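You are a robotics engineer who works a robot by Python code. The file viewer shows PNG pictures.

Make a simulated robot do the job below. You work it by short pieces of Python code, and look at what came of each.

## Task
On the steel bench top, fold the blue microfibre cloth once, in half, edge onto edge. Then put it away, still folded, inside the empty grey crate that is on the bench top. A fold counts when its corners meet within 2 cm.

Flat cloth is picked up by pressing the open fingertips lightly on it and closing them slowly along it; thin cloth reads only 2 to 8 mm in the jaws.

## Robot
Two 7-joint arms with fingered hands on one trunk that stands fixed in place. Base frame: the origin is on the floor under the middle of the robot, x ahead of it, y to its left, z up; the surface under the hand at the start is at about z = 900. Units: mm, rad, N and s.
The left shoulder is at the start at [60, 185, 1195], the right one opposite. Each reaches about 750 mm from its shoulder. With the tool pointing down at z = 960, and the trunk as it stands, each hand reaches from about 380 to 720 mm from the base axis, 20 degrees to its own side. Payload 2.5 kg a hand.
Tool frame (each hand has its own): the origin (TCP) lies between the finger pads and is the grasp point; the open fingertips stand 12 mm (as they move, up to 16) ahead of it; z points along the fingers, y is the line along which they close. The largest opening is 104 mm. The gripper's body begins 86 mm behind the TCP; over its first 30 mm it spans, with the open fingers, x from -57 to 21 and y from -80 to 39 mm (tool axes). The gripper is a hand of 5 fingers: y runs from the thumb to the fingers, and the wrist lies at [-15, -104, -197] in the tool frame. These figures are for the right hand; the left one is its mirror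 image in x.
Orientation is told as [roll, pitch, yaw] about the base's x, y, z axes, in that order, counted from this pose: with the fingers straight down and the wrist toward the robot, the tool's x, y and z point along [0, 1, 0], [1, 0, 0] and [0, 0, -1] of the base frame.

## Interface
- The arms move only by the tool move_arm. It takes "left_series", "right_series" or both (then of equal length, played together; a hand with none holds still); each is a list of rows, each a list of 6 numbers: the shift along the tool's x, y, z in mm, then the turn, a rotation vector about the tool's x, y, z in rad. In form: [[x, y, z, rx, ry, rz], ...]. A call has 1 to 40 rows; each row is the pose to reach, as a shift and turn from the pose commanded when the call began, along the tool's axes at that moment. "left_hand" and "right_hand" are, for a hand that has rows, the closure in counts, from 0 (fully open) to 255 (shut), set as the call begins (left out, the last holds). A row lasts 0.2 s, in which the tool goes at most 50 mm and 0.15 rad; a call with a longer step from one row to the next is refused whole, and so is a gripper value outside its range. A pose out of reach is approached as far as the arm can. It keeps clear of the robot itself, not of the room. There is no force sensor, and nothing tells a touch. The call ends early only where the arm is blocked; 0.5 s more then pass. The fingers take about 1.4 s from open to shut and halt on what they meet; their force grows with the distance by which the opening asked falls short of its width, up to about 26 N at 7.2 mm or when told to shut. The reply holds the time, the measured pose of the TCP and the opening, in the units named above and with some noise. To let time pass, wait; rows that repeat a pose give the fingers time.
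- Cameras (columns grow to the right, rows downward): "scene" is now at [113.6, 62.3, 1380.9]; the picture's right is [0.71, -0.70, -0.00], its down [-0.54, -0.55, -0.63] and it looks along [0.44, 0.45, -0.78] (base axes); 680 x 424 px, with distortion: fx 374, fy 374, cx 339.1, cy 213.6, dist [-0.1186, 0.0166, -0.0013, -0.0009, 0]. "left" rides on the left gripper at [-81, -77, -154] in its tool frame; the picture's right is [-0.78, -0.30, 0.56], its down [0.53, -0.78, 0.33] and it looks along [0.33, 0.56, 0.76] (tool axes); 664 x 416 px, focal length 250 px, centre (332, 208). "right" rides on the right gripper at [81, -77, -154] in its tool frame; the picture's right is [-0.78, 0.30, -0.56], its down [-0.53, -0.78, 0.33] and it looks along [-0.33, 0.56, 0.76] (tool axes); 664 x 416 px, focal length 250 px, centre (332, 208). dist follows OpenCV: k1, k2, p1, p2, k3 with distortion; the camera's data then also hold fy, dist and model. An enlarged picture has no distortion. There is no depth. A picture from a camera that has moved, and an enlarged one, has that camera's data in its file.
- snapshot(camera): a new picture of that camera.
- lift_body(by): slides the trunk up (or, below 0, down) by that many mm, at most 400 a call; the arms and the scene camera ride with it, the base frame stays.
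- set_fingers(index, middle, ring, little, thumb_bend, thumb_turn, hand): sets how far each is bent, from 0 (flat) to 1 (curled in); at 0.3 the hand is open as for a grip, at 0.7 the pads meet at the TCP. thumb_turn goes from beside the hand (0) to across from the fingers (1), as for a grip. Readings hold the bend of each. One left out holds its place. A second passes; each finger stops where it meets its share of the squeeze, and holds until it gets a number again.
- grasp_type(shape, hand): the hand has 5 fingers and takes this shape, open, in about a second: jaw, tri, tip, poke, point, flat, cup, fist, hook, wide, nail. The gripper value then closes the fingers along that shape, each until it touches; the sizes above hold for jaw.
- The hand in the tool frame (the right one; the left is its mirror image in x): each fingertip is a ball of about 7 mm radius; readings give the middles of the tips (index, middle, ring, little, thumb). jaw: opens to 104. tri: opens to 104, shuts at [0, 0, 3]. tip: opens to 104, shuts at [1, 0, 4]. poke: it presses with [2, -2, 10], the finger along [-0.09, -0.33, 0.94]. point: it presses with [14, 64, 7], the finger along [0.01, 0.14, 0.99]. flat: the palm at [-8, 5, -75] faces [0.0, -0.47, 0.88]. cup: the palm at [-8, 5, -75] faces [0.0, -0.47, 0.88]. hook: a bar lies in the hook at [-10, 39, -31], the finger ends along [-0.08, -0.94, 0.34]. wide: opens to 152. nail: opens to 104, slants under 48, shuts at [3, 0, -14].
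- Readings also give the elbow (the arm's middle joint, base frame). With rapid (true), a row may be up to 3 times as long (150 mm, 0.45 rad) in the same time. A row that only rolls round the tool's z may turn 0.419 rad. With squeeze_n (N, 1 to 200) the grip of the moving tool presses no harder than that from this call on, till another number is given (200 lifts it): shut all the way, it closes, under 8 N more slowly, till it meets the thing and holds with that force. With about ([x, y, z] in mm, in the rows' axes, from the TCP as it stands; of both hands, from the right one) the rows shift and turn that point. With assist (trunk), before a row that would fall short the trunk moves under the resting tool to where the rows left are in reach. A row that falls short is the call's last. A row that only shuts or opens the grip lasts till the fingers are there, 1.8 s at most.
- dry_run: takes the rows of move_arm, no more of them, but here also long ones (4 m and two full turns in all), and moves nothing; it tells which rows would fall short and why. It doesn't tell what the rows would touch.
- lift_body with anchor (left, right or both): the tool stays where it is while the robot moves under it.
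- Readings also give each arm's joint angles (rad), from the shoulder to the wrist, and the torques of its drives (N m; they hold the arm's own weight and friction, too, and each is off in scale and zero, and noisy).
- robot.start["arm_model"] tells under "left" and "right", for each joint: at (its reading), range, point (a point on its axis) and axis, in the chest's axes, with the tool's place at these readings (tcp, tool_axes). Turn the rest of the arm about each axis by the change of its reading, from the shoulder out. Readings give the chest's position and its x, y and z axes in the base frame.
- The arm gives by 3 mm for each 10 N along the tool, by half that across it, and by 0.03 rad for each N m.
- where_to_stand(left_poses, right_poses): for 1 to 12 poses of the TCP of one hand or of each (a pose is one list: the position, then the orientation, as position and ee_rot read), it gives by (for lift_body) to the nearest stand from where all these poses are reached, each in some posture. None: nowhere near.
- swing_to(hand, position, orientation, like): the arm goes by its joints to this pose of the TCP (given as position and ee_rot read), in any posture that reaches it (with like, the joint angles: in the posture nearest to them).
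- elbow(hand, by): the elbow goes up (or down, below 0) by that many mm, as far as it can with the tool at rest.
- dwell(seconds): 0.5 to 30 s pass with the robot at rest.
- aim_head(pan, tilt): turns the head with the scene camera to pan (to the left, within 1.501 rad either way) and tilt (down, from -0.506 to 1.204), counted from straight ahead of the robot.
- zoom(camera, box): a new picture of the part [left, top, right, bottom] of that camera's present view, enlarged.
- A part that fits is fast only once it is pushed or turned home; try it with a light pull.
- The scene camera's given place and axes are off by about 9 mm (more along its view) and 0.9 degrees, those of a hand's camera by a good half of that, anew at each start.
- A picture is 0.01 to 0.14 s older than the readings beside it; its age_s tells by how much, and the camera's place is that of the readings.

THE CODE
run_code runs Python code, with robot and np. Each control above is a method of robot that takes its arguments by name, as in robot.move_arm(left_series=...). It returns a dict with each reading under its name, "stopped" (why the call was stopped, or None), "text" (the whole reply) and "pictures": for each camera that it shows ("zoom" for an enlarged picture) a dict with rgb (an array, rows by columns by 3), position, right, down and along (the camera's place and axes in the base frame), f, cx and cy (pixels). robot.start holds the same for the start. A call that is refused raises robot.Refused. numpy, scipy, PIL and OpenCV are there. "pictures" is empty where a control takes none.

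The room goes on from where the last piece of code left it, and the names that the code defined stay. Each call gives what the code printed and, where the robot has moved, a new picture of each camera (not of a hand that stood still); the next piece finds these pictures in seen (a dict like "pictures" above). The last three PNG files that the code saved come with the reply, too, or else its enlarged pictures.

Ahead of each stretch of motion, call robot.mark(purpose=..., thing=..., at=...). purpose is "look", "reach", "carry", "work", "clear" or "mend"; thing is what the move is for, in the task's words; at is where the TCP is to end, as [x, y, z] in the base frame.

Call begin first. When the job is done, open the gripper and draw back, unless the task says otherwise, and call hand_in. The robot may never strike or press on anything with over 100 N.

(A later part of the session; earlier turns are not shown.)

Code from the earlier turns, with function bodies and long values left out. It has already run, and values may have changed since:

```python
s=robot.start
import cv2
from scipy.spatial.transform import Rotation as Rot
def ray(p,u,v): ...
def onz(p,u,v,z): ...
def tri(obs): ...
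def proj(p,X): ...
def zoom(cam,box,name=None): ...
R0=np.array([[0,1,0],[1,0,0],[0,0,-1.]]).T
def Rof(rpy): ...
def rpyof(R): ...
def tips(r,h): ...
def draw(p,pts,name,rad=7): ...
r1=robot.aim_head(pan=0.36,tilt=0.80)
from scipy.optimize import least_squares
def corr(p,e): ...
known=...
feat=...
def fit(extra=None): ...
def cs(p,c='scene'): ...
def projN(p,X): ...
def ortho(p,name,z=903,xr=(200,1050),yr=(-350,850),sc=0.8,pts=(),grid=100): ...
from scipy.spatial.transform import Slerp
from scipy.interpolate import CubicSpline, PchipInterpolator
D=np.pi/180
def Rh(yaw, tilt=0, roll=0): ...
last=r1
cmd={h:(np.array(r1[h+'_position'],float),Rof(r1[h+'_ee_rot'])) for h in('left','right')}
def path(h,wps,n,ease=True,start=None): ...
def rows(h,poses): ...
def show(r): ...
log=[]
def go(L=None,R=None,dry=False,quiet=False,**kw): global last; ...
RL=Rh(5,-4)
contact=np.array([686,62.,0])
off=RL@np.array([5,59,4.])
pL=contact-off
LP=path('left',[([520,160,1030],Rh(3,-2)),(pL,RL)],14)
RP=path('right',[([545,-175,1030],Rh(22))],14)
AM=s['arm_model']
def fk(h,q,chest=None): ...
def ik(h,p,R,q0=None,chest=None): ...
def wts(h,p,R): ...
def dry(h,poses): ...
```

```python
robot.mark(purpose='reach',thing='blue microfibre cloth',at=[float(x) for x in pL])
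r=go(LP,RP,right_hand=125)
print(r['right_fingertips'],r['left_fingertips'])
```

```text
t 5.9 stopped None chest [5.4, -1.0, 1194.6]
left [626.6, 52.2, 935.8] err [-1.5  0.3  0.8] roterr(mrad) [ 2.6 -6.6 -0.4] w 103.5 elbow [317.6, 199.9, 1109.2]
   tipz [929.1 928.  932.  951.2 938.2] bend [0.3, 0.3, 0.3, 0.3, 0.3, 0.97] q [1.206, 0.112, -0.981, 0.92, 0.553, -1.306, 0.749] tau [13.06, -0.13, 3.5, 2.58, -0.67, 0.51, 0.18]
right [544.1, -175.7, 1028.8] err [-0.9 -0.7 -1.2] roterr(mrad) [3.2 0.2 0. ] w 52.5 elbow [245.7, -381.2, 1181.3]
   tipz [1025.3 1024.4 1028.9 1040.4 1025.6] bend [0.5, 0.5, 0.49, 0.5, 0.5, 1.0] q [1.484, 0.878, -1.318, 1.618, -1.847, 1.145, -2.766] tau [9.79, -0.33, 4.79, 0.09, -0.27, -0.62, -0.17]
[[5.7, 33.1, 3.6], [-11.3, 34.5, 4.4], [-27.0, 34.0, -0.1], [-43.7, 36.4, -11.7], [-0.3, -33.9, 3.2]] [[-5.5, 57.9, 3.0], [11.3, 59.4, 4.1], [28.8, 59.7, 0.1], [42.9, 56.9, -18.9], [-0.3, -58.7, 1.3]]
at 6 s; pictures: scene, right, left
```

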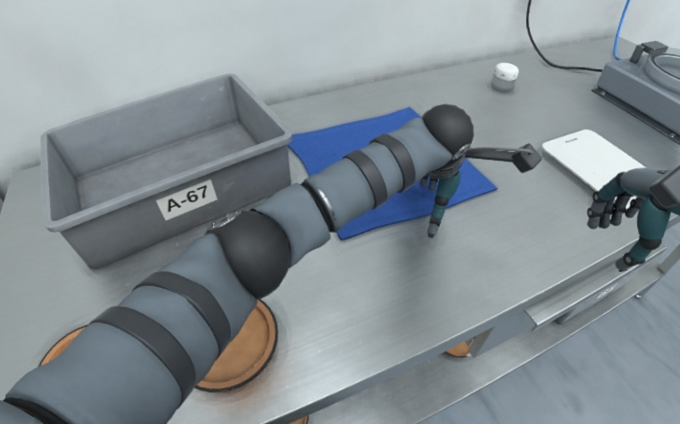

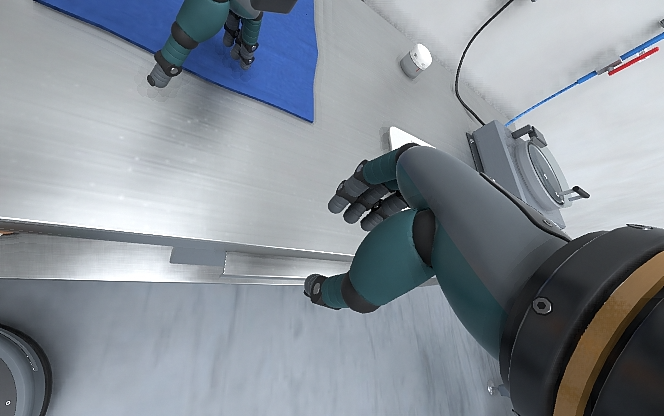

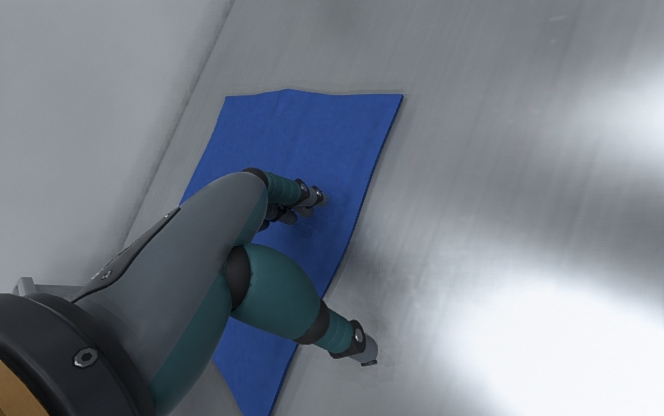

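```python
d1=zoom('left',[210,60,420,190],'d1.png')
d2=zoom('right',[135,10,335,135]);draw(cs(d2,'right'),tips(last,'left'),'d2.png')
d3=zoom('scene',[30,60,310,275],'d3.png')
```

```text
d2.png [359.5 179.7  17.6]
d2.png [331.1 146.1  17.6]
d2.png [302.7 100.1  17.9]
d2.png [284.   24.9  19. ]
d2.png [ 73.9 229.8  23.2]
at 6 s; pictures: d1.png, d2.png, d3.png
```

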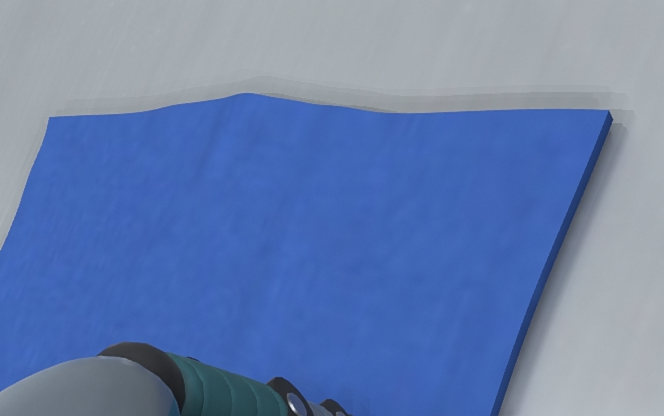

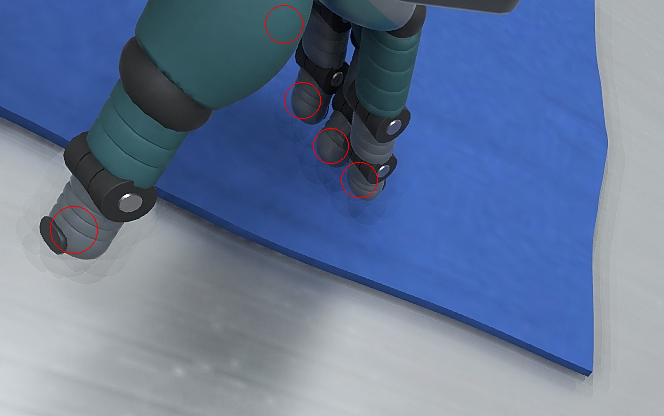

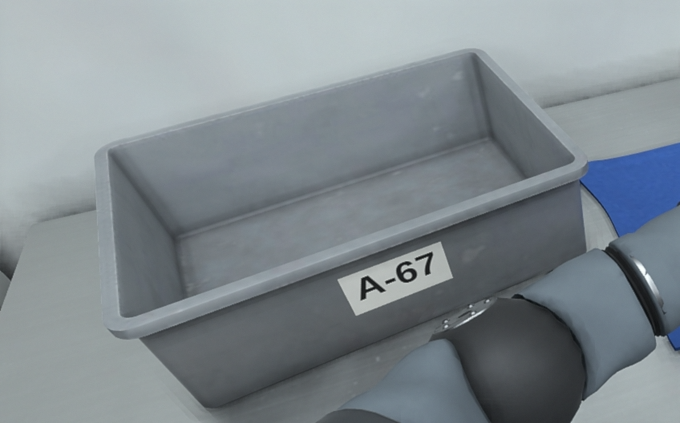

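```python
feat['NR']+=[('left',d1,608,110),('right',d2,592,371)]
feat['FR']+=[('left',d1,50,117)]
feat['kink']+=[('left',d1,246,93),('right',d2,607,143)]
T2=tips(last,'left')
known+=[('right',d2,366,182,T2[0]),('right',d2,333,147,T2[1]),('right',d2,308,107,T2[2]),('right',d2,77,235,T2[4])]
E=fit()
k=cs(d1,'left');X=onz(k,608,110,904);print(X,proj(k,X-[0,0,3]),proj(k,X-[0,0,4]))
```

```text
scene [-0.4 -7.4 23.6] [  1.4 -14.6  -1.1]
left [-1.  -5.1  4. ] [ 2.4  0.8 10.1]
right [ 0.5  6.3 -1. ] [-4.   2.3 -2.1]
NL [529.1 184.9 907.2] [1.  0.8 1.5]
NR [751.3 -48.2 906.4] [1.6 0.7 1.6]
FR [980.3 178.4 907.6] [2.4 1.5 1.6]
kink [874.   60.9 909. ] [2.2 1.1 1.7]
labTR [505.9 399.6 990.3] [3.7 3.2 4.3]
labBR [506.  399.6 945.5] [3.5 3.  4.6]
labBL [433.7 451.6 946.4] [3.2 4.5 5.9]
tab1 [256.2 306.9 925.6] [0.9 1.4 3.1]
tab2 [242.6 285.9 924.3] [0.8 1.3 3. ]
timer [1130.7  -28.2  983. ] [38.1  3.8 16.8]
drawer [ 514.8 -147.7  852.6] [2.1 1.7 3.9]
[-0.1 -1.2  3.9  0.1 -1.5 -0.1 -0.3 -1.4  1.1  0.4  0.1  1.7  0.2  1.8 -0.3 -0.7  0.4 -0.3  0.   0.2  0.7 -0.4 -0.3 -0.6  0.4 -1.1 -0.   1.  -0.4
  0.4  1.   1.   0.2 -0.9  0.7  0.1  0.5 -0.6  0.1  0.3  0.1 -1.2 -1.2  0.3  0.4 -0.4 -0.3 -0.1  0.4 -0.5  0.   0.5 -0.2  0.1 -1.2  0.5 -1.4 -0.
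  0.5  0.6 -0.8 -1.8  0.6 -0.9  1.1  0.3 -0.   0.1 -0.6  0.2 -0.2  0.4  0.6  0.1  0.9  0.3 -0.  -0.4 -0.7 -0.2 -0.2  0.  -1.  -0.1  0.3 -0.1  0.7
  0.4 -0.7  0.5 -0.4  0.2  0.1  0.1 -0.1 -0.7 -0.5 -1.3  1.2 -0.4 -0.7  0.   0.2 -0.2 -0.3  0.4  0.1  0.2 -0.1 -0.2 -0.4  0.1  0.2  0.1 -0.   0.2
 -0.  -0.1 -0.   0.2  0.2 -0.1  0.5  0.1 -0.1  0.2  0.4  0.1 -0.1  0.2 -0.2  0.   0.2  0.  -0.5  0.1  0.5  0.1  0.8 -0.4]
[753.6 -48.4 904. ] [611.2 116.5] [612.3 118.6]
at 6 s; pictures: none, as the robot has not moved
```

```python
p=cmd['left'][0]+[0,0,-17.5]
robot.mark(purpose='reach',thing='blue microfibre cloth',at=[float(x) for x in p])
r=go(path('left',[(p,RL)],4))
print(r['left_fingertips'])
```

```text
t 6.9 stopped None chest [5.3, -1.1, 1194.6]
left [626.7, 52.2, 917.7] err [-1.4  0.3  0.2] roterr(mrad) [ 4.6 -6.4 -0.5] w 103.5 elbow [315.7, 197.4, 1101.0]
   tipz [911.  909.9 914.  933.2 920.1] bend [0.3, 0.3, 0.3, 0.3, 0.3, 0.97] q [1.18, 0.105, -0.988, 0.899, 0.538, -1.267, 0.752] tau [12.9, -0.58, 3.0, 2.3, -0.69, 0.53, 0.19]
right [544.0, -175.8, 1028.8] err [-1.  -0.8 -1.2] roterr(mrad) [ 5.8 -0.9  1. ] w 52.5 elbow [245.7, -381.2, 1181.3]
   tipz [1025.3 1024.4 1028.9 1040.4 1025.5] bend [0.5, 0.5, 0.49, 0.5, 0.5, 1.0] q [1.484, 0.878, -1.318, 1.618, -1.847, 1.145, -2.766] tau [9.68, 0.16, 4.77, 0.32, -0.32, -0.65, -0.13]
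[[-5.5, 57.9, 3.0], [11.3, 59.4, 4.1], [28.8, 59.7, 0.1], [42.9, 56.9, -18.9], [-0.3, -58.7, 1.3]]
at 7 s; pictures: scene, left
```

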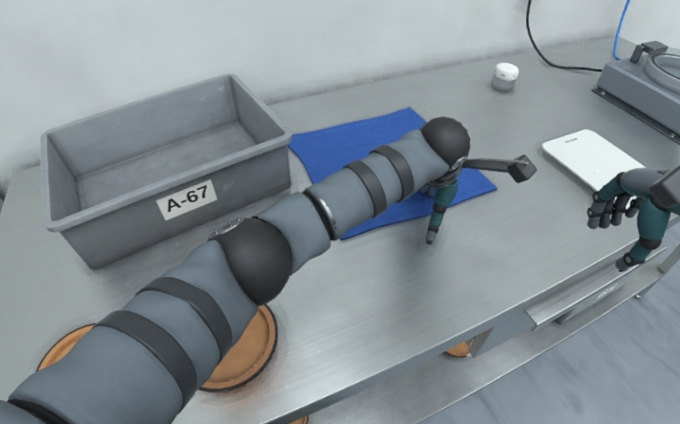

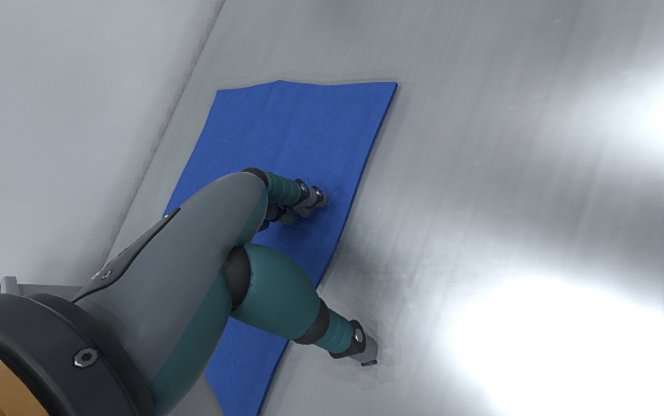

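```python
e1=zoom('right',[205,35,285,105],'e1.png')
e2=zoom('left',[270,165,370,235],'e2.png')
```

```text
at 7 s; pictures: e1.png, e2.png
```

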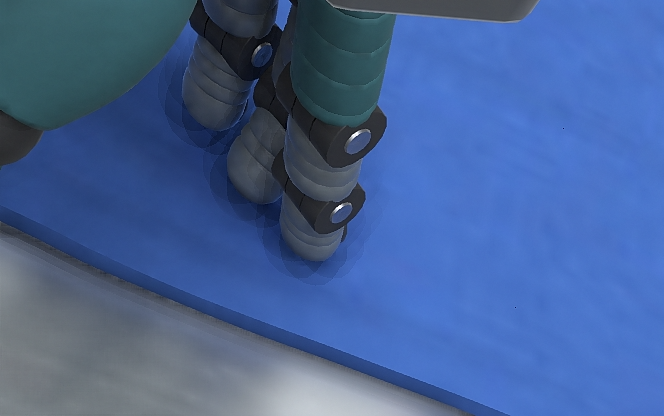

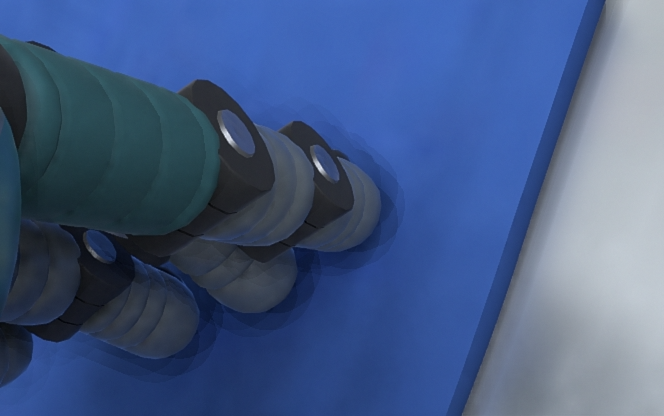

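```python
p=cmd['left'][0]+[0,0,-3]
robot.mark(purpose='reach',thing='blue microfibre cloth',at=[float(x) for x in p])
r=go(path('left',[(p,RL)],1))
print(r['left_fingertips'])
```

```text
t 7.6 stopped None chest [4.4, -1.2, 1194.8]
left [627.6, 51.6, 916.6] err [-0.5 -0.3  2.1] roterr(mrad) [ 3.6 -6.5  1.5] w 103.7 elbow [313.5, 193.5, 1101.6]
   tipz [909.9 908.8 912.8 932.  919. ] bend [0.3, 0.3, 0.3, 0.3, 0.3, 0.97] q [1.18, 0.099, -0.988, 0.885, 0.534, -1.258, 0.75] tau [11.28, -0.56, 2.66, 1.02, -0.09, 0.28, 0.1]
right [543.8, -175.9, 1029.0] err [-1.2 -0.9 -1. ] roterr(mrad) [ 4.5 -0.4 -2. ] w 52.5 elbow [245.7, -381.2, 1181.3]
   tipz [1025.5 1024.6 1029.1 1040.6 1025.7] bend [0.5, 0.5, 0.49, 0.5, 0.5, 1.0] q [1.484, 0.876, -1.318, 1.614, -1.845, 1.145, -2.768] tau [9.37, -0.49, 4.65, 0.09, -0.29, -0.68, -0.16]
[[-5.5, 57.9, 3.0], [11.3, 59.4, 4.1], [28.8, 59.7, 0.1], [42.9, 56.9, -18.9], [-0.3, -58.7, 1.3]]
at 8 s; pictures: scene
```

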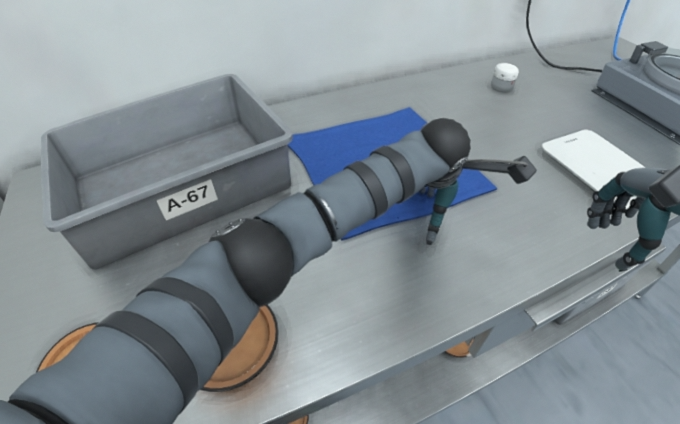

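```python
tipo=np.array([5,59,4.])
c0=cmd['left'][0]+RL@tipo
print(c0)
RL2=Rh(-16.5,-4)
c1_=np.array([556,51,c0[2]-0.7])
n=13;poses=[]
for i in range(1,n+1):
    k=i/n;k=0.35*k+0.65*(3*k*k-2*k**3)
    R=Rh(5-21.5*k,-4);poses.append((c0+(c1_-c0)*k-R@tipo,R))
robot.mark(purpose='work',thing='blue microfibre cloth',at=[float(x) for x in poses[-1][0]])
r=go(poses)
ortho(cs(robot.snapshot(camera='scene')['pictures']['scene']),'o1.png',z=904,xr=(250,950),yr=(-250,500),sc=1,pts=[(581,-75),(460,223)])
```

```text
[686.   62.  906.4]
t 10.6 stopped None chest [5.0, -0.8, 1196.1]
left [496.5, 63.6, 916.5] err [-1.9  0.8  2.7] roterr(mrad) [  3.9 -11.4   1.5] w 103.7 elbow [262.1, 305.1, 1060.3]
   tipz [910.3 908.9 913.  932.3 918.7] bend [0.3, 0.3, 0.3, 0.3, 0.3, 0.97] q [0.925, 0.511, -0.991, 1.763, 0.661, -1.412, 0.691] tau [7.67, 0.71, 3.73, 1.62, 0.28, 0.06, 0.14]
right [544.1, -175.4, 1028.8] err [-0.9 -0.4 -1.2] roterr(mrad) [ 4.5 -0.4 -2. ] w 52.5 elbow [247.9, -380.4, 1183.6]
   tipz [1025.3 1024.4 1028.9 1040.4 1025.5] bend [0.5, 0.5, 0.49, 0.5, 0.5, 1.0] q [1.48, 0.874, -1.319, 1.613, -1.847, 1.141, -2.768] tau [9.63, -0.16, 4.77, 0.26, -0.34, -0.62, -0.1]
at 11 s; pictures: scene, left, o1.png
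```

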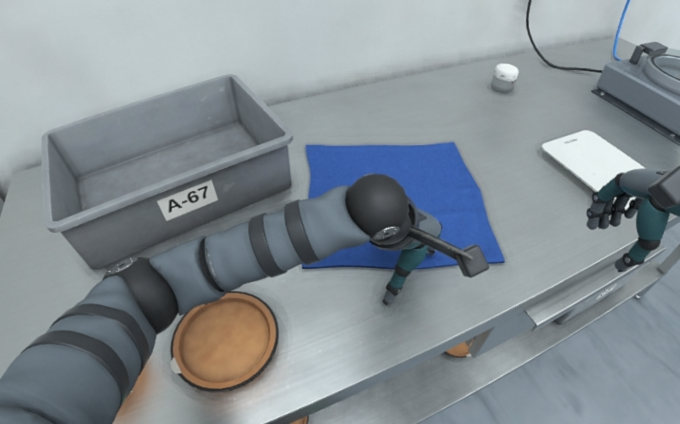

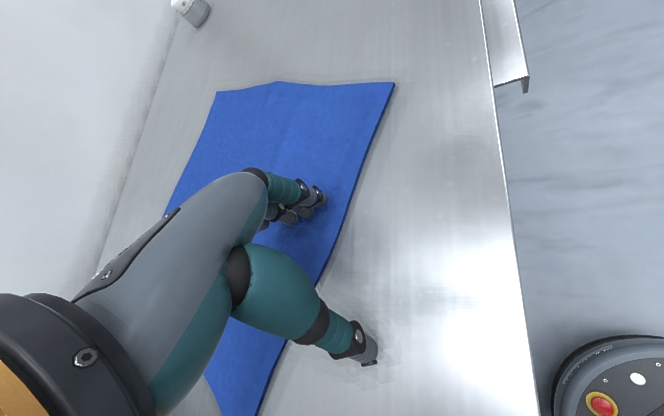

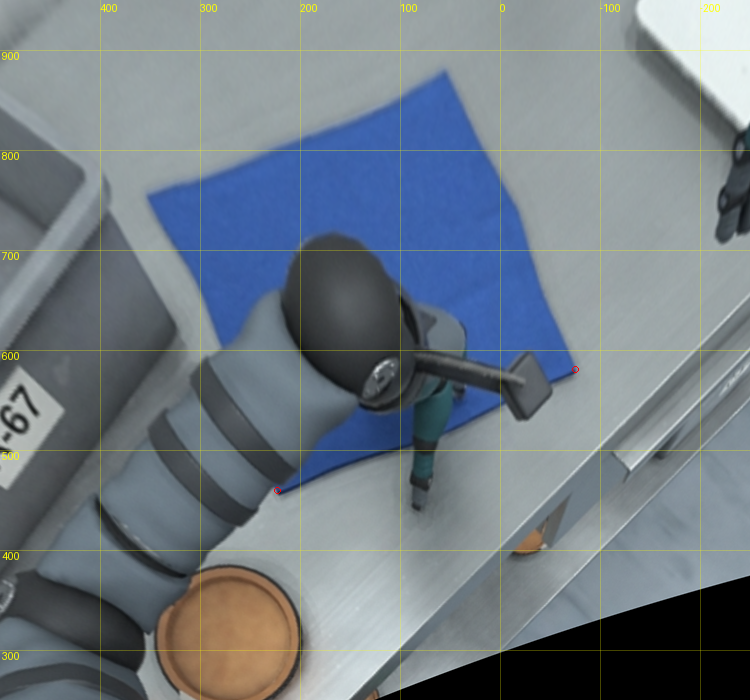

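```python
def bluemask(p):
    a=p['rgb'].astype(int);return ((a[...,2]-a[...,0]>45)&(a[...,2]-a[...,1]>25)).astype('u1')
f1=zoom('scene',[285,125,525,285],'f1.png')
f2=zoom('right',[0,0,330,207],'f2.png')
def outline(p,c,z,eps=2.0):
    m=bluemask(p);cn,_=cv2.findContours(m,cv2.RETR_EXTERNAL,cv2.CHAIN_APPROX_NONE);k=cs(p,c)
    for q in cn:
        if cv2.contourArea(q)<200: continue
        a=cv2.approxPolyDP(q,eps,True)[:,0]
        print([(int(u),int(v),[int(round(x)) for x in onz(k,u,v,z)[:2]]) for u,v in a])
outline(f1,'scene',905);outline(f2,'right',905)
```

```text
[(470, 365, [547, -4]), (464, 354, [554, 0]), (413, 329, [563, 33]), (409, 337, [556, 34]), (401, 343, [549, 38]), (388, 337, [551, 46]), (380, 352, [538, 49]), (360, 375, [516, 56]), (406, 373, [528, 31])]
[(322, 327, [544, 87]), (281, 328, [534, 111]), (269, 325, [534, 118]), (235, 306, [541, 143]), (211, 317, [527, 155]), (165, 326, [510, 180]), (113, 356, [477, 201]), (91, 364, [467, 211]), (78, 366, [462, 218]), (70, 361, [464, 224]), (68, 369, [458, 223]), (70, 372, [457, 221]), (153, 368, [477, 175]), (219, 368, [491, 137]), (303, 374, [505, 88])]
[(597, 359, [579, -76]), (551, 252, [661, -41]), (531, 176, [734, -20]), (487, 103, [810, 22]), (460, 48, [878, 54]), (367, 58, [837, 125]), (78, 58, [753, 352]), (78, 75, [731, 342]), (90, 132, [667, 303]), (85, 196, [601, 276]), (112, 190, [613, 261]), (139, 173, [637, 249]), (161, 164, [652, 238]), (192, 164, [660, 216]), (215, 142, [690, 208]), (238, 132, [707, 196]), (279, 133, [717, 166]), (307, 146, [710, 142]), (330, 170, [690, 119]), (335, 186, [674, 111]), (351, 202, [662, 96]), (363, 221, [646, 84]), (392, 233, [641, 63]), (425, 259, [625, 37]), (428, 273, [613, 33]), (422, 293, [594, 33]), (424, 299, [590, 31]), (479, 325, [581, -5]), (505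, 315, [595, -19]), (524, 315, [599, -30]), (553, 364, [566, -51]), (594, 362, [576, -74])]
[(23, 26, [513, 161]), (25, 58, [504, 145]), (22, 71, [500, 138]), (14, 85, [494, 132]), (15, 90, [493, 129]), (173, 201, [513, 65]), (240, 240, [524, 38]), (374, 311, [554, -19]), (473, 372, [577, -74]), (486, 358, [589, -71]), (531, 286, [649, -44]), (581, 231, [719, -23]), (595, 211, [745, -13]), (614, 165, [798, 18]), (641, 117, [874, 54]), (640, 111, [878, 59]), (578, 64, [842, 114]), (509, 0, [816, 178]), (219, 0, [600, 176]), (259, 48, [601, 144]), (274, 61, [603, 136]), (280, 74, [601, 127]), (297, 92, [602, 115]), (312, 102, [606, 107]), (325, 131, [601, 88]), (325, 138, [598, 84]), (318, 145, [591, 81]), (317, 153, [588, 76]), (321, 177, [580, 62]), (316, 183, [575, 59]), (302, 188, [567, 58]), (304, 200, [564, 51]), (311, 205, [565, 47]), (314, 219, [561, 39]), (295, 226, [551, 38]), (288, 224, [548, 40]), (270, 207, [547, 51]), (266, 196, [549, 58]), (247, 176, [548, 70]), (242, 161, [551, 79]), (234, 154, [550, 84]), (194, 93, [554, 120]), (176, 92, [547, 122]), (138, 82, [536, 129])]
at 11 s; pictures: f1.png, f2.png
```

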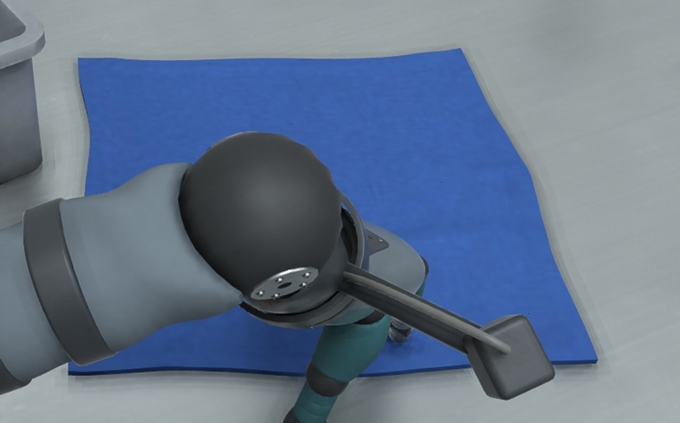

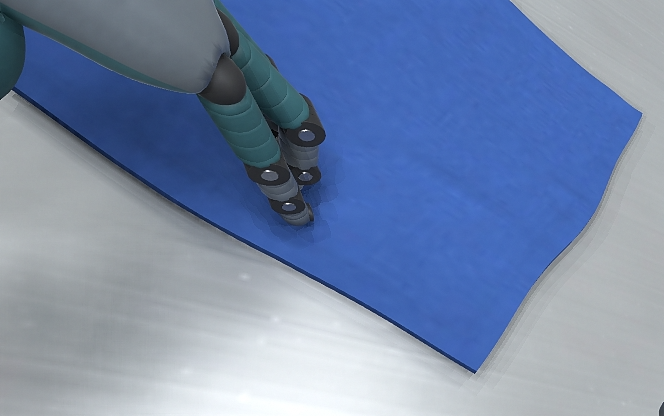

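```python
NL=np.array([459,222,0.]);NR=np.array([579,-75,0.])
psi=22.5;f=np.array([np.cos(psi*D),np.sin(psi*D),0]);e=np.array([f[1],-f[0],0]);Z=np.array([0,0,1.])
RG=Rh(psi)
gL=NL+39*f+23*e;gR=NR+39*f-23*e
print(gL,gR)
pl=cmd['left'][0]
LP=path('left',[(pl+[0,6,22],Rh(-15,-4)),([500,140,955],Rh(3,-2)),(gL+930*Z,RG)],11)
RP=path('right',[([570,-125,1000],RG),(gR+930*Z,RG)],11)
go(LP,RP,dry=True)
robot.mark(purpose='reach',thing='near corners of the blue microfibre cloth',at=[float(x) for x in gL+930*Z])
# the left fingers start to close only once they are off the cloth
r=go(LP[:3],RP[:3],right_hand=135,quiet=True) if False else None
```

```text
[503.8 215.7   0. ] [606.2 -38.8   0. ]
every row is in reach
left fingertips at the last pose, as now bent (base frame): [[559.0, 233.0, 928.0], [552.0, 248.0, 927.0], [547.0, 264.0, 931.0], [538.0, 277.0, 950.0], [448.0, 193.0, 928.0]]
right fingertips at the last pose, as now bent (base frame): [[634.0, -21.0, 926.0], [641.0, -36.0, 926.0], [647.0, -51.0, 930.0], [655.0, -65.0, 942.0], [574.0, -52.0, 927.0]]
at 11 s; pictures: scene
```

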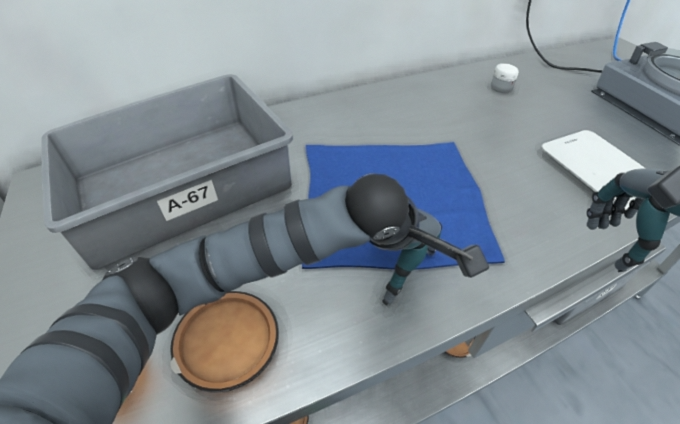

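```python
st=(pl+[0,2,16],Rh(-16,-4))
LP=[st]+path('left',[([499,100,950],Rh(-7,-3)),([501,170,950],Rh(10,-1)),(gL+930*Z,RG)],10,start=st)
robot.mark(purpose='reach',thing='near corners of the blue microfibre cloth',at=[float(x) for x in gL+930*Z])
r=go(LP,RP,left_hand=135,right_hand=135)
print(r['left_fingertips'],r['right_fingertips'])
g1=zoom('left',[250,150,450,340],'g1.png');g2=zoom('right',[214,150,414,340],'g2.png')
outline(g1,'left',905,4);outline(g2,'right',905,4)
```

```text
t 13.9 stopped None chest [6.3, 0.3, 1194.9]
left [501.4, 215.7, 930.0] err [-2.4  0.   0. ] roterr(mrad) [ 0.  -0.   2.3] w 48.3 elbow [220.7, 361.4, 1071.0]
   tipz [926.7 925.6 929.9 941.6 926.2] bend [0.51, 0.51, 0.51, 0.51, 0.52, 1.0] q [0.845, 0.785, -0.866, 1.888, 0.52, -1.604, 1.161] tau [9.98, 1.15, 4.8, 1.58, -1.11, 0.28, 0.19]
right [604.0, -38.7, 930.8] err [-2.2  0.1  0.8] roterr(mrad) [-5.2 -3.2  1.3] w 49.1 elbow [316.3, -258.5, 1140.5]
   tipz [926.4 926.5 931.  943.4 927.7] bend [0.51, 0.51, 0.51, 0.51, 0.52, 1.0] q [1.356, 0.351, -1.436, 1.145, -2.07, 0.951, -2.655] tau [11.6, -0.03, 4.19, 1.18, -0.4, -0.56, -0.12]
[[-6.2, 31.1, 3.3], [10.8, 31.4, 4.4], [27.2, 32.3, 0.1], [42.5, 33.6, -11.6], [0.0, -32.1, 3.8]] [[6.3, 31.5, 4.4], [-11.1, 32.3, 4.4], [-27.3, 32.3, 0.0], [-43.0, 34.0, -12.3], [-0.9, -31.6, 3.1]]
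[(207, 0, [647, 296]), (223, 65, [602, 280]), (249, 99, [578, 262]), (280, 119, [564, 244]), (274, 120, [564, 247]), (281, 130, [558, 243]), (285, 126, [560, 241]), (305, 159, [542, 231]), (303, 175, [536, 231]), (292, 183, [533, 237]), (278, 181, [535, 244]), (257, 161, [546, 256]), (273, 183, [535, 247]), (266, 205, [525, 250]), (289, 327, [477, 237]), (301, 329, [476, 232]), (324, 314, [481, 222]), (337, 313, [482, 216]), (358, 333, [475, 208]), (361, 355, [468, 207]), (348, 368, [464, 212]), (344, 387, [458, 214]), (310, 398, [454, 228]), (312, 405, [452, 227]), (496, 318, [479, 161]), (663, 261, [492, 116]), (663, 0, [570, 99])]
[(0, 0, [561, 83]), (0, 212, [524, 28]), (141, 270, [542, -9]), (332, 364, [570, -76]), (343, 335, [580, -72]), (331, 331, [577, -68]), (312, 310, [576, -57]), (313, 283, [583, -51]), (322, 270, [589, -50]), (334, 265, [594, -52]), (364, 272, [602, -63]), (400, 163, [650, -43]), (393, 143, [653, -35]), (409, 122, [669, -33]), (388, 142, [651, -33]), (375, 144, [645, -30]), (362, 134, [642, -23]), (361, 120, [647, -18]), (387, 76, [675, -10]), (417, 55, [700, -12]), (437, 25, [726, -6]), (461, 22, [744, -13]), (465, 0, [759, -5])]
at 14 s; pictures: scene, right, left, g1.png, g2.png
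```

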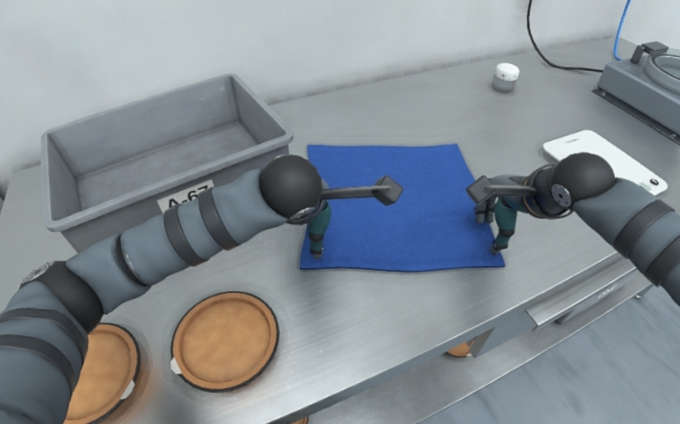

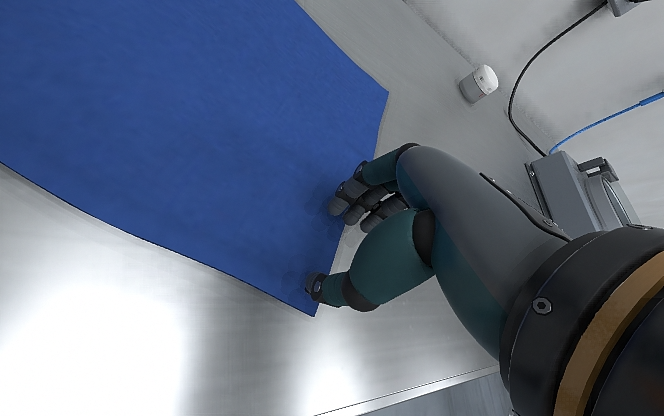

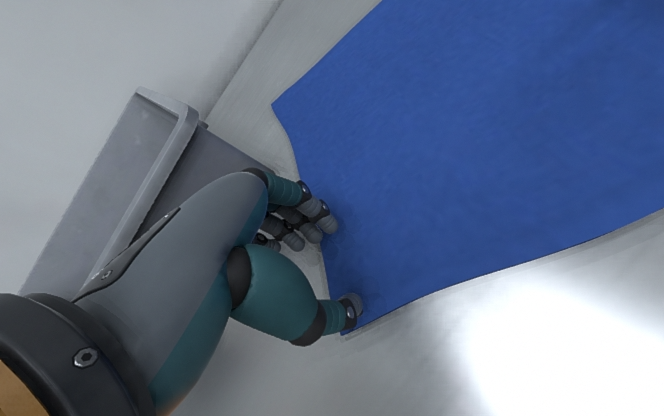

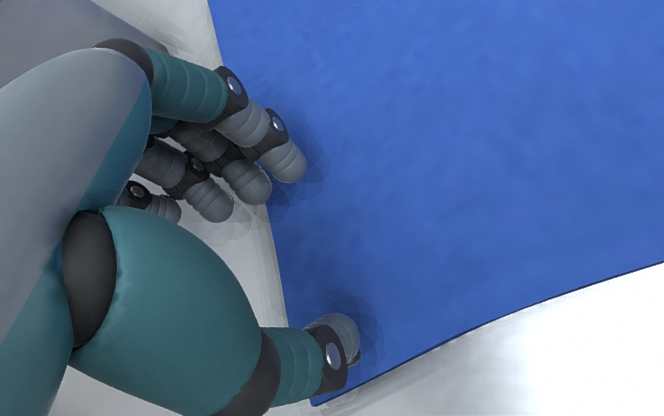

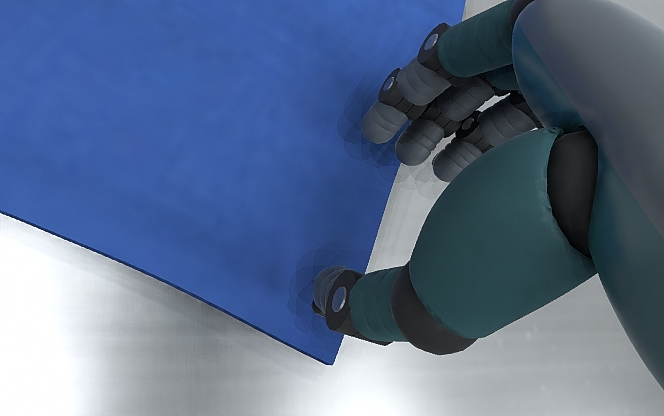

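```python
NL=np.array([454,226.5,0.]);NR=np.array([571.5,-76,0.])
gL=NL+38*f+23*e+[2,0,0];gR=NR+38*f-23*e+[2,0,0]
robot.mark(purpose='reach',thing='near corners of the blue microfibre cloth',at=[float(x) for x in gL+910.5*Z])
r=go(path('left',[(gL+918*Z,RG),(gL+910.5*Z,RG)],4),path('right',[(gR+918*Z,RG),(gR+910*Z,RG)],4))
```

```text
t 15.0 stopped None chest [5.1, 1.1, 1194.3]
left [499.2, 218.8, 914.8] err [-0.7 -1.   4.3] roterr(mrad) [ 0.2 -3.2  0.3] w 48.6 elbow [212.6, 368.3, 1067.4]
   tipz [911.6 910.5 914.8 926.5 910.9] bend [0.51, 0.51, 0.51, 0.51, 0.52, 1.0] q [0.798, 0.799, -0.874, 1.881, 0.49, -1.552, 1.173] tau [7.87, 1.23, 3.65, 0.47, -0.51, 0.14, 0.06]
right [600.5, -40.4, 914.2] err [ 0.7 -0.2  4.2] roterr(mrad) [-2.5 -4.3  0.3] w 49.2 elbow [312.2, -262.3, 1131.5]
   tipz [909.9 909.9 914.4 926.8 911. ] bend [0.52, 0.51, 0.51, 0.51, 0.51, 1.0] q [1.323, 0.363, -1.452, 1.166, -2.105, 0.918, -2.625] tau [8.98, -0.58, 2.76, 0.54, -0.11, -0.14, -0.21]
at 15 s; pictures: scene, right, left
```

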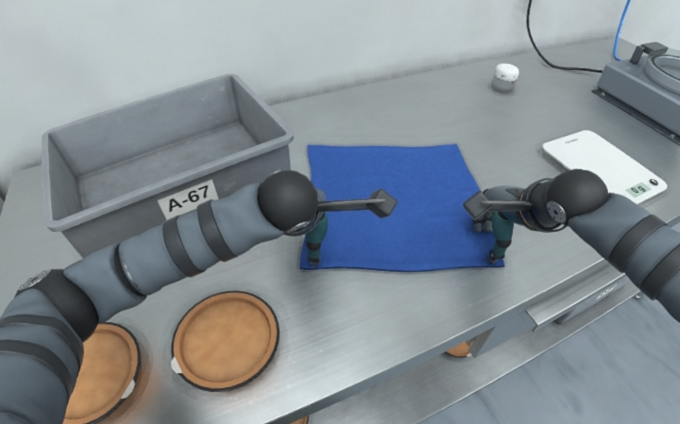

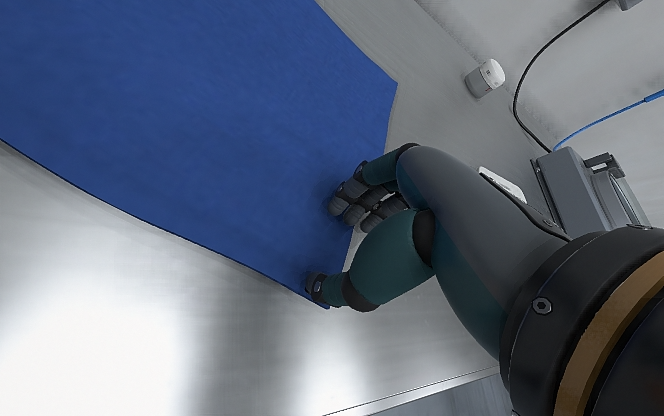

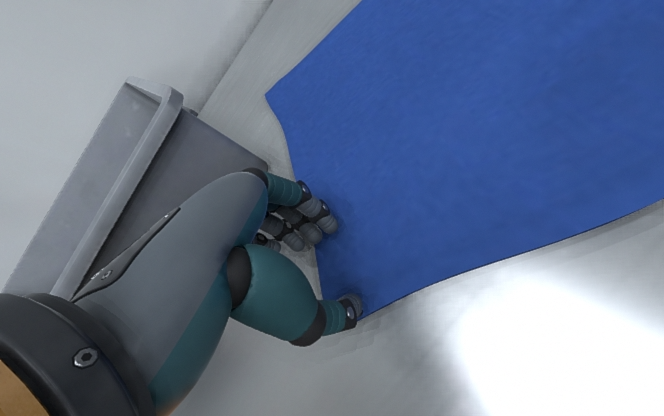

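```python
robot.mark(purpose='reach',thing='near corners of the blue microfibre cloth',at=[float(x) for x in cmd['left'][0]])
r=go([cmd['left']],[cmd['right']],left_hand=255,right_hand=255,squeeze_n=7)
print(r['left_fingertips'],r['right_fingertips'])
g1=zoom('left',[250,170,450,340],'g1.png');g2=zoom('right',[214,170,414,340],'g2.png')
```

```text
t 15.7 stopped None chest [4.9, 1.1, 1194.1]
left [499.5, 218.7, 914.8] err [-0.4 -1.1  4.3] roterr(mrad) [-0.9 -5.8  0.3] w 36.6 elbow [210.9, 367.7, 1064.2]
   tipz [910.8 912.4 914.1 926.2 912.1] bend [0.57, 0.57, 0.58, 0.55, 0.55, 1.0] q [0.799, 0.798, -0.874, 1.88, 0.49, -1.552, 1.173] tau [6.97, 1.55, 3.52, 0.78, -0.39, 0.02, 0.13]
right [600.6, -40.0, 914.1] err [0.8 0.2 4.1] roterr(mrad) [-0.7 -3.5  0.3] w 38.0 elbow [311.0, -262.5, 1134.1]
   tipz [909.8 910.9 914.8 926.8 911.3] bend [0.57, 0.57, 0.57, 0.58, 0.55, 1.0] q [1.323, 0.36, -1.45, 1.161, -2.103, 0.92, -2.628] tau [9.08, -0.53, 2.61, 0.35, -0.23, 0.0, -0.18]
[[-5.9, 23.7, 4.1], [11.4, 24.1, 2.5], [26.3, 24.5, 0.7], [42.9, 29.2, -11.4], [-0.4, -26.6, 2.6]] [[5.3, 25.2, 4.4], [-10.8, 23.8, 3.3], [-26.6, 24.8, -0.6], [-43.3, 24.5, -12.5], [-0.3, -28.5, 2.7]]
at 17 s; pictures: scene, right, left, g1.png, g2.png
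```

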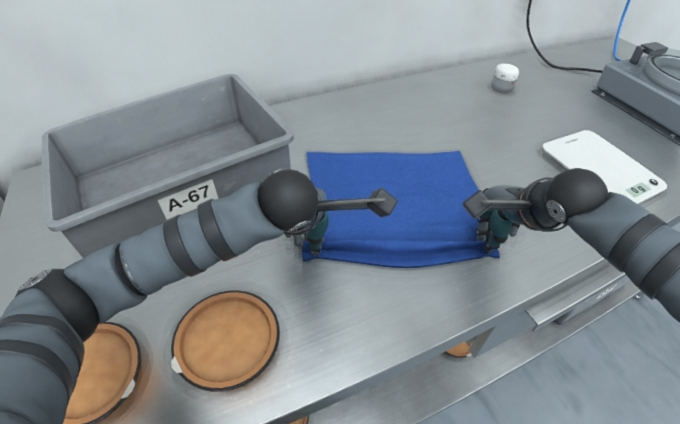

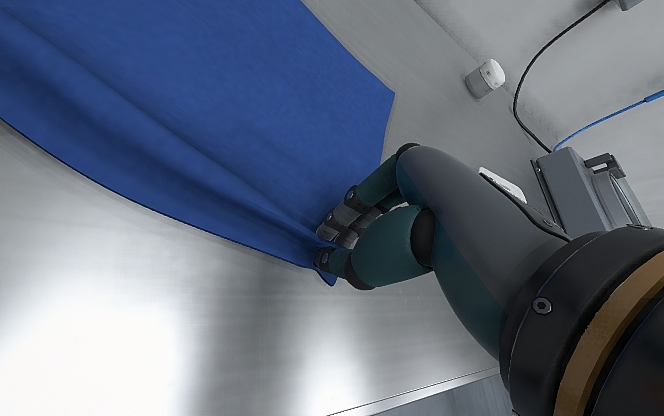

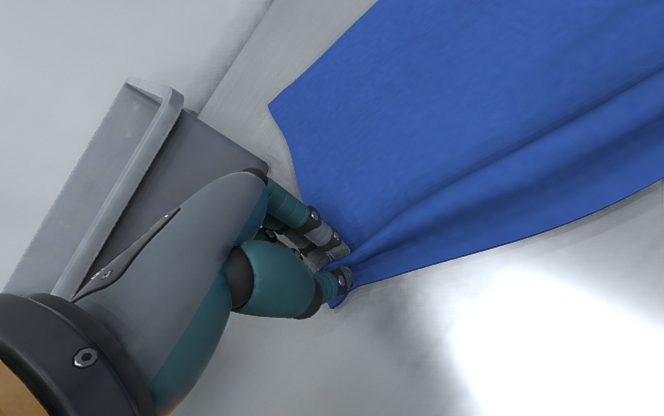

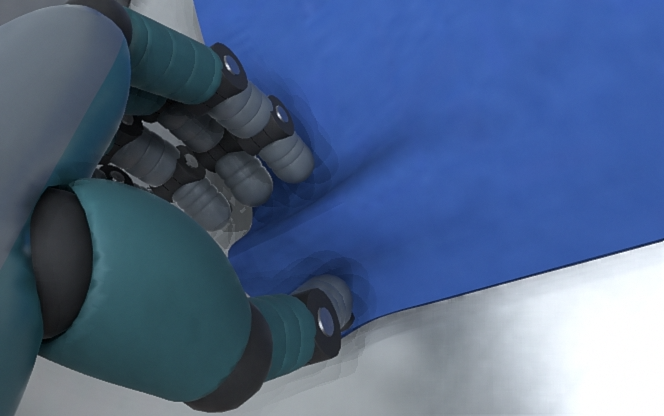

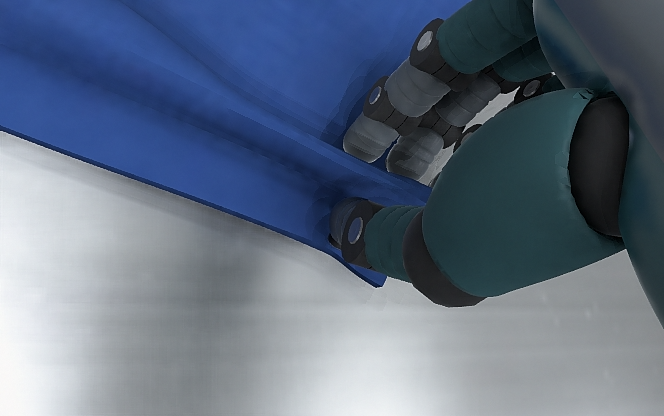

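```python
q=robot.snapshot(camera='scene');print(q['text'],q.keys())
g1=zoom('left',[270,210,410,320],'g1.png');g2=zoom('right',[254,200,394,310],'g2.png')
g3=zoom('scene',[285,135,525,285],'g3.png');outline(g3,'scene',905,3)
```

```text
taken dict_keys(['stopped', 'text', 'taken', 'pictures'])
[(598, 337, [588, -65]), (591, 321, [598, -60]), (583, 321, [597, -56]), (574, 332, [586, -51]), (558, 334, [582, -43]), (544, 328, [583, -35]), (541, 320, [589, -33]), (530, 318, [588, -26]), (542, 307, [599, -32]), (550, 310, [598, -37]), (554, 298, [609, -38]), (530, 296, [605, -24]), (529, 265, [631, -21]), (536, 248, [647, -23]), (533, 234, [658, -20]), (520, 234, [655, -12]), (493, 202, [679, 8]), (491, 193, [687, 10]), (537, 153, [738, -13]), (515, 116, [773, 6]), (485, 49, [846, 38]), (399, 57, [813, 97]), (63, 54, [727, 340]), (73, 128, [650, 296]), (87, 149, [633, 278]), (111, 161, [627, 258]), (117, 184, [608, 245]), (232, 178, [640, 175]), (244, 160, [660, 173]), (270, 151, [675, 159]), (312, 187, [651, 122]), (293, 221, [616, 125]), (270, 231, [602, 137]), (261, 229, [602, 143]), (233, 208, [613, 165]), (117, 214, [582, 234]), (122, 248, [555, 220]), (111, 277, [530, 217]), (110, 298, [515, 211]), (104, 300, [512, 214]), (103, 321, [497, 208]), (92, 338, [483, 209]), (78, 336, [481, 217]), (73, 327, [486, 223]), (63, 325, [486, 229]), (67, 322, [489, 227]), (67, 299, [505, 235]), (55, 299, [502, 241]), (51, 330, [480, 234]), (55, 352, [466, 225]), (69, 350, [470, 218]), (86, 340, [480, 211]), (285, 366, [504, 99]), (363, 368, [518, 57]), (547, 344, [572, -38]), (564, 338, [580, -46]), (597, 345, [581, -65])]
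at 18 s; pictures: g1.png, g2.png, g3.png
```

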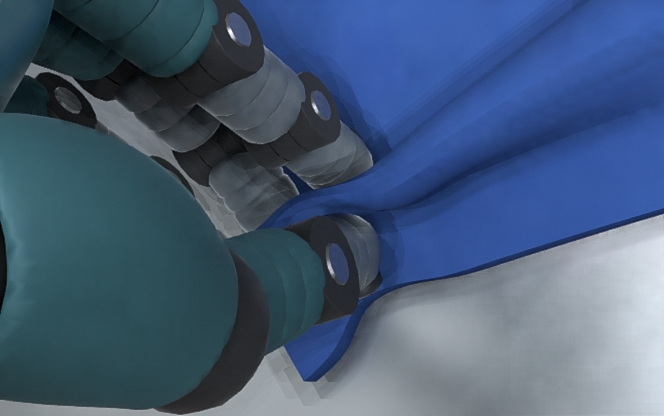

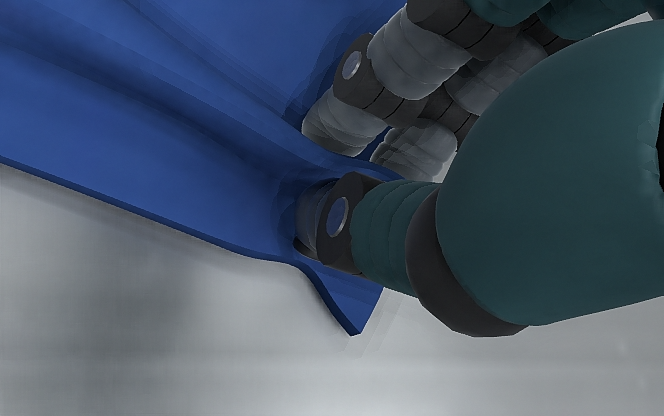

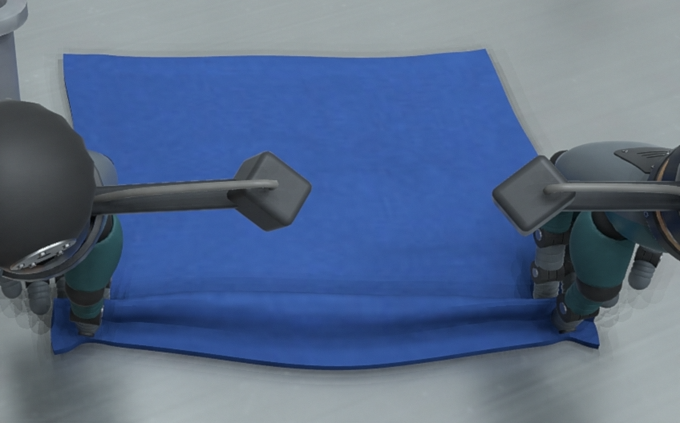

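```python
GL=cmd['left'][0].copy();GR=cmd['right'][0].copy();GL[2]=GR[2]=0
def both(wps,n,**k):
    # wps: (shift along f, z, inward slack, tilt)
    L=path('left',[(GL+a*f+s_*e+z*Z,Rh(psi,t)) for a,z,s_,t in wps],n,**k)
    R=path('right',[(GR+a*f-s_*e+z*Z,Rh(psi,t)) for a,z,s_,t in wps],n,**k)
    return L,R
LP,RP=both([(0,930,0,0),(-30,1000,1,0),(-95,1060,1,0)],14)
go(LP,RP,dry=True)
robot.mark(purpose='work',thing='blue microfibre cloth',at=[float(x) for x in LP[-1][0]])
r=go(LP,RP,left_hand=255,right_hand=255,squeeze_n=12)
```

```text
every row is in reach
left fingertips at the last pose, as now bent (base frame): [[418.0, 179.0, 1055.0], [411.0, 194.0, 1056.0], [400.0, 207.0, 1059.0], [396.0, 223.0, 1072.0], [400.0, 177.0, 1056.0]]
right fingertips at the last pose, as now bent (base frame): [[513.0, -69.0, 1055.0], [519.0, -85.0, 1056.0], [521.0, -101.0, 1059.0], [529.0, -115.0, 1072.0], [500.0, -81.0, 1056.0]]
t 20.8 stopped None chest [4.8, 0.6, 1197.3]
left [410.0, 182.1, 1061.4] err [-2.5 -0.4  1.4] roterr(mrad) [ 1.7 -1.5  0.3] w 0.0 elbow [239.6, 382.9, 1162.6]
   tipz [1056.1 1057.3 1060.  1073.2 1058.1] bend [0.68, 0.71, 0.72, 0.72, 0.7, 1.0] q [1.321, 0.887, -1.004, 2.292, 0.99, -1.997, 1.491] tau [8.0, 0.49, 4.66, -1.54, -1.01, 0.0, 0.08]
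right [509.3, -76.4, 1060.0] err [-2.4 -0.8  0. ] roterr(mrad) [-2.4 -2.1  0.3] w 0.1 elbow [280.4, -341.2, 1200.6]
   tipz [1055.1 1056.1 1059.4 1072.4 1056.2] bend [0.68, 0.71, 0.72, 0.72, 0.7, 1.0] q [1.571, 0.684, -1.339, 1.768, -1.943, 1.299, -2.436] tau [9.21, -0.63, 4.63, -0.64, -0.55, -0.33, -0.2]
at 21 s; pictures: scene, right, left
```

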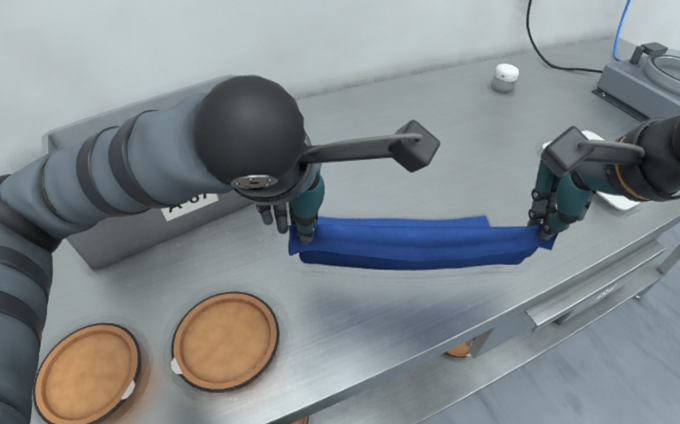

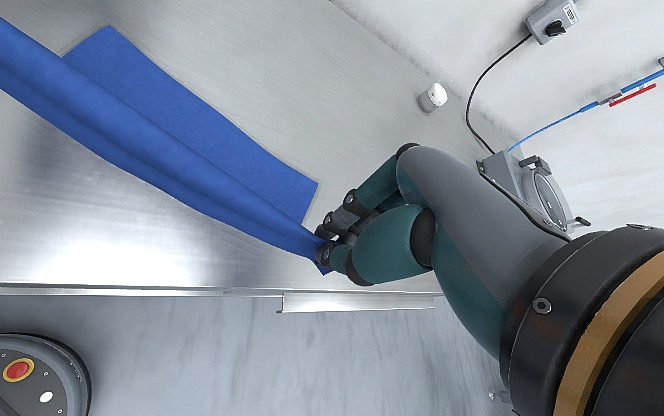

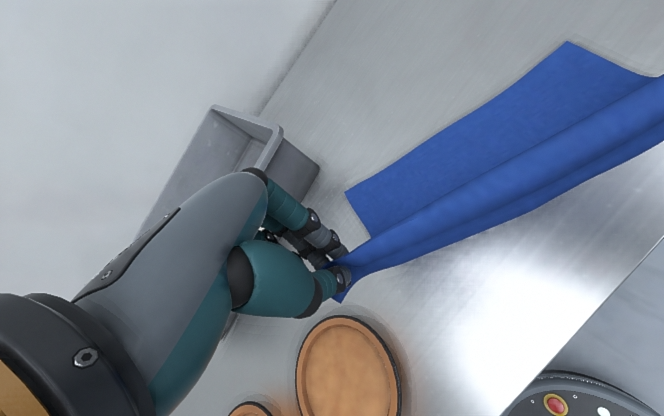

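```python
kl=cs(seen['left'],'left');kr=cs(seen['right'],'right');ks=cs(seen['scene'])
print('FL',onz(kl,344.5,192,906),onz(kr,109,25,906),tri([(kl,344.5,192),(kr,109,25)]))
print('FR',onz(kl,569,41,906),onz(kr,318.5,183,906),onz(ks,485,215.5,906),tri([(kl,569,41),(kr,318.5,183),(ks,485,215.5)]))
g1=zoom('left',[290,170,460,320],'g1.png');g2=zoom('right',[220,150,390,290],'g2.png')
g3=zoom('scene',[270,180,570,290],'g3.png')
```

```text
FL [557.2 268.6 906. ] [555.7 270.4 906. ] (array([553.2, 264.8, 911.9]), [0.4, 0.4])
FR [670.1 -35.2 906. ] [670.8 -31.3 906. ] [671.2 -33.3 906. ] (array([662. , -31.8, 915. ]), [0.4, 0.8, 0.4])
at 21 s; pictures: g1.png, g2.png, g3.png
```

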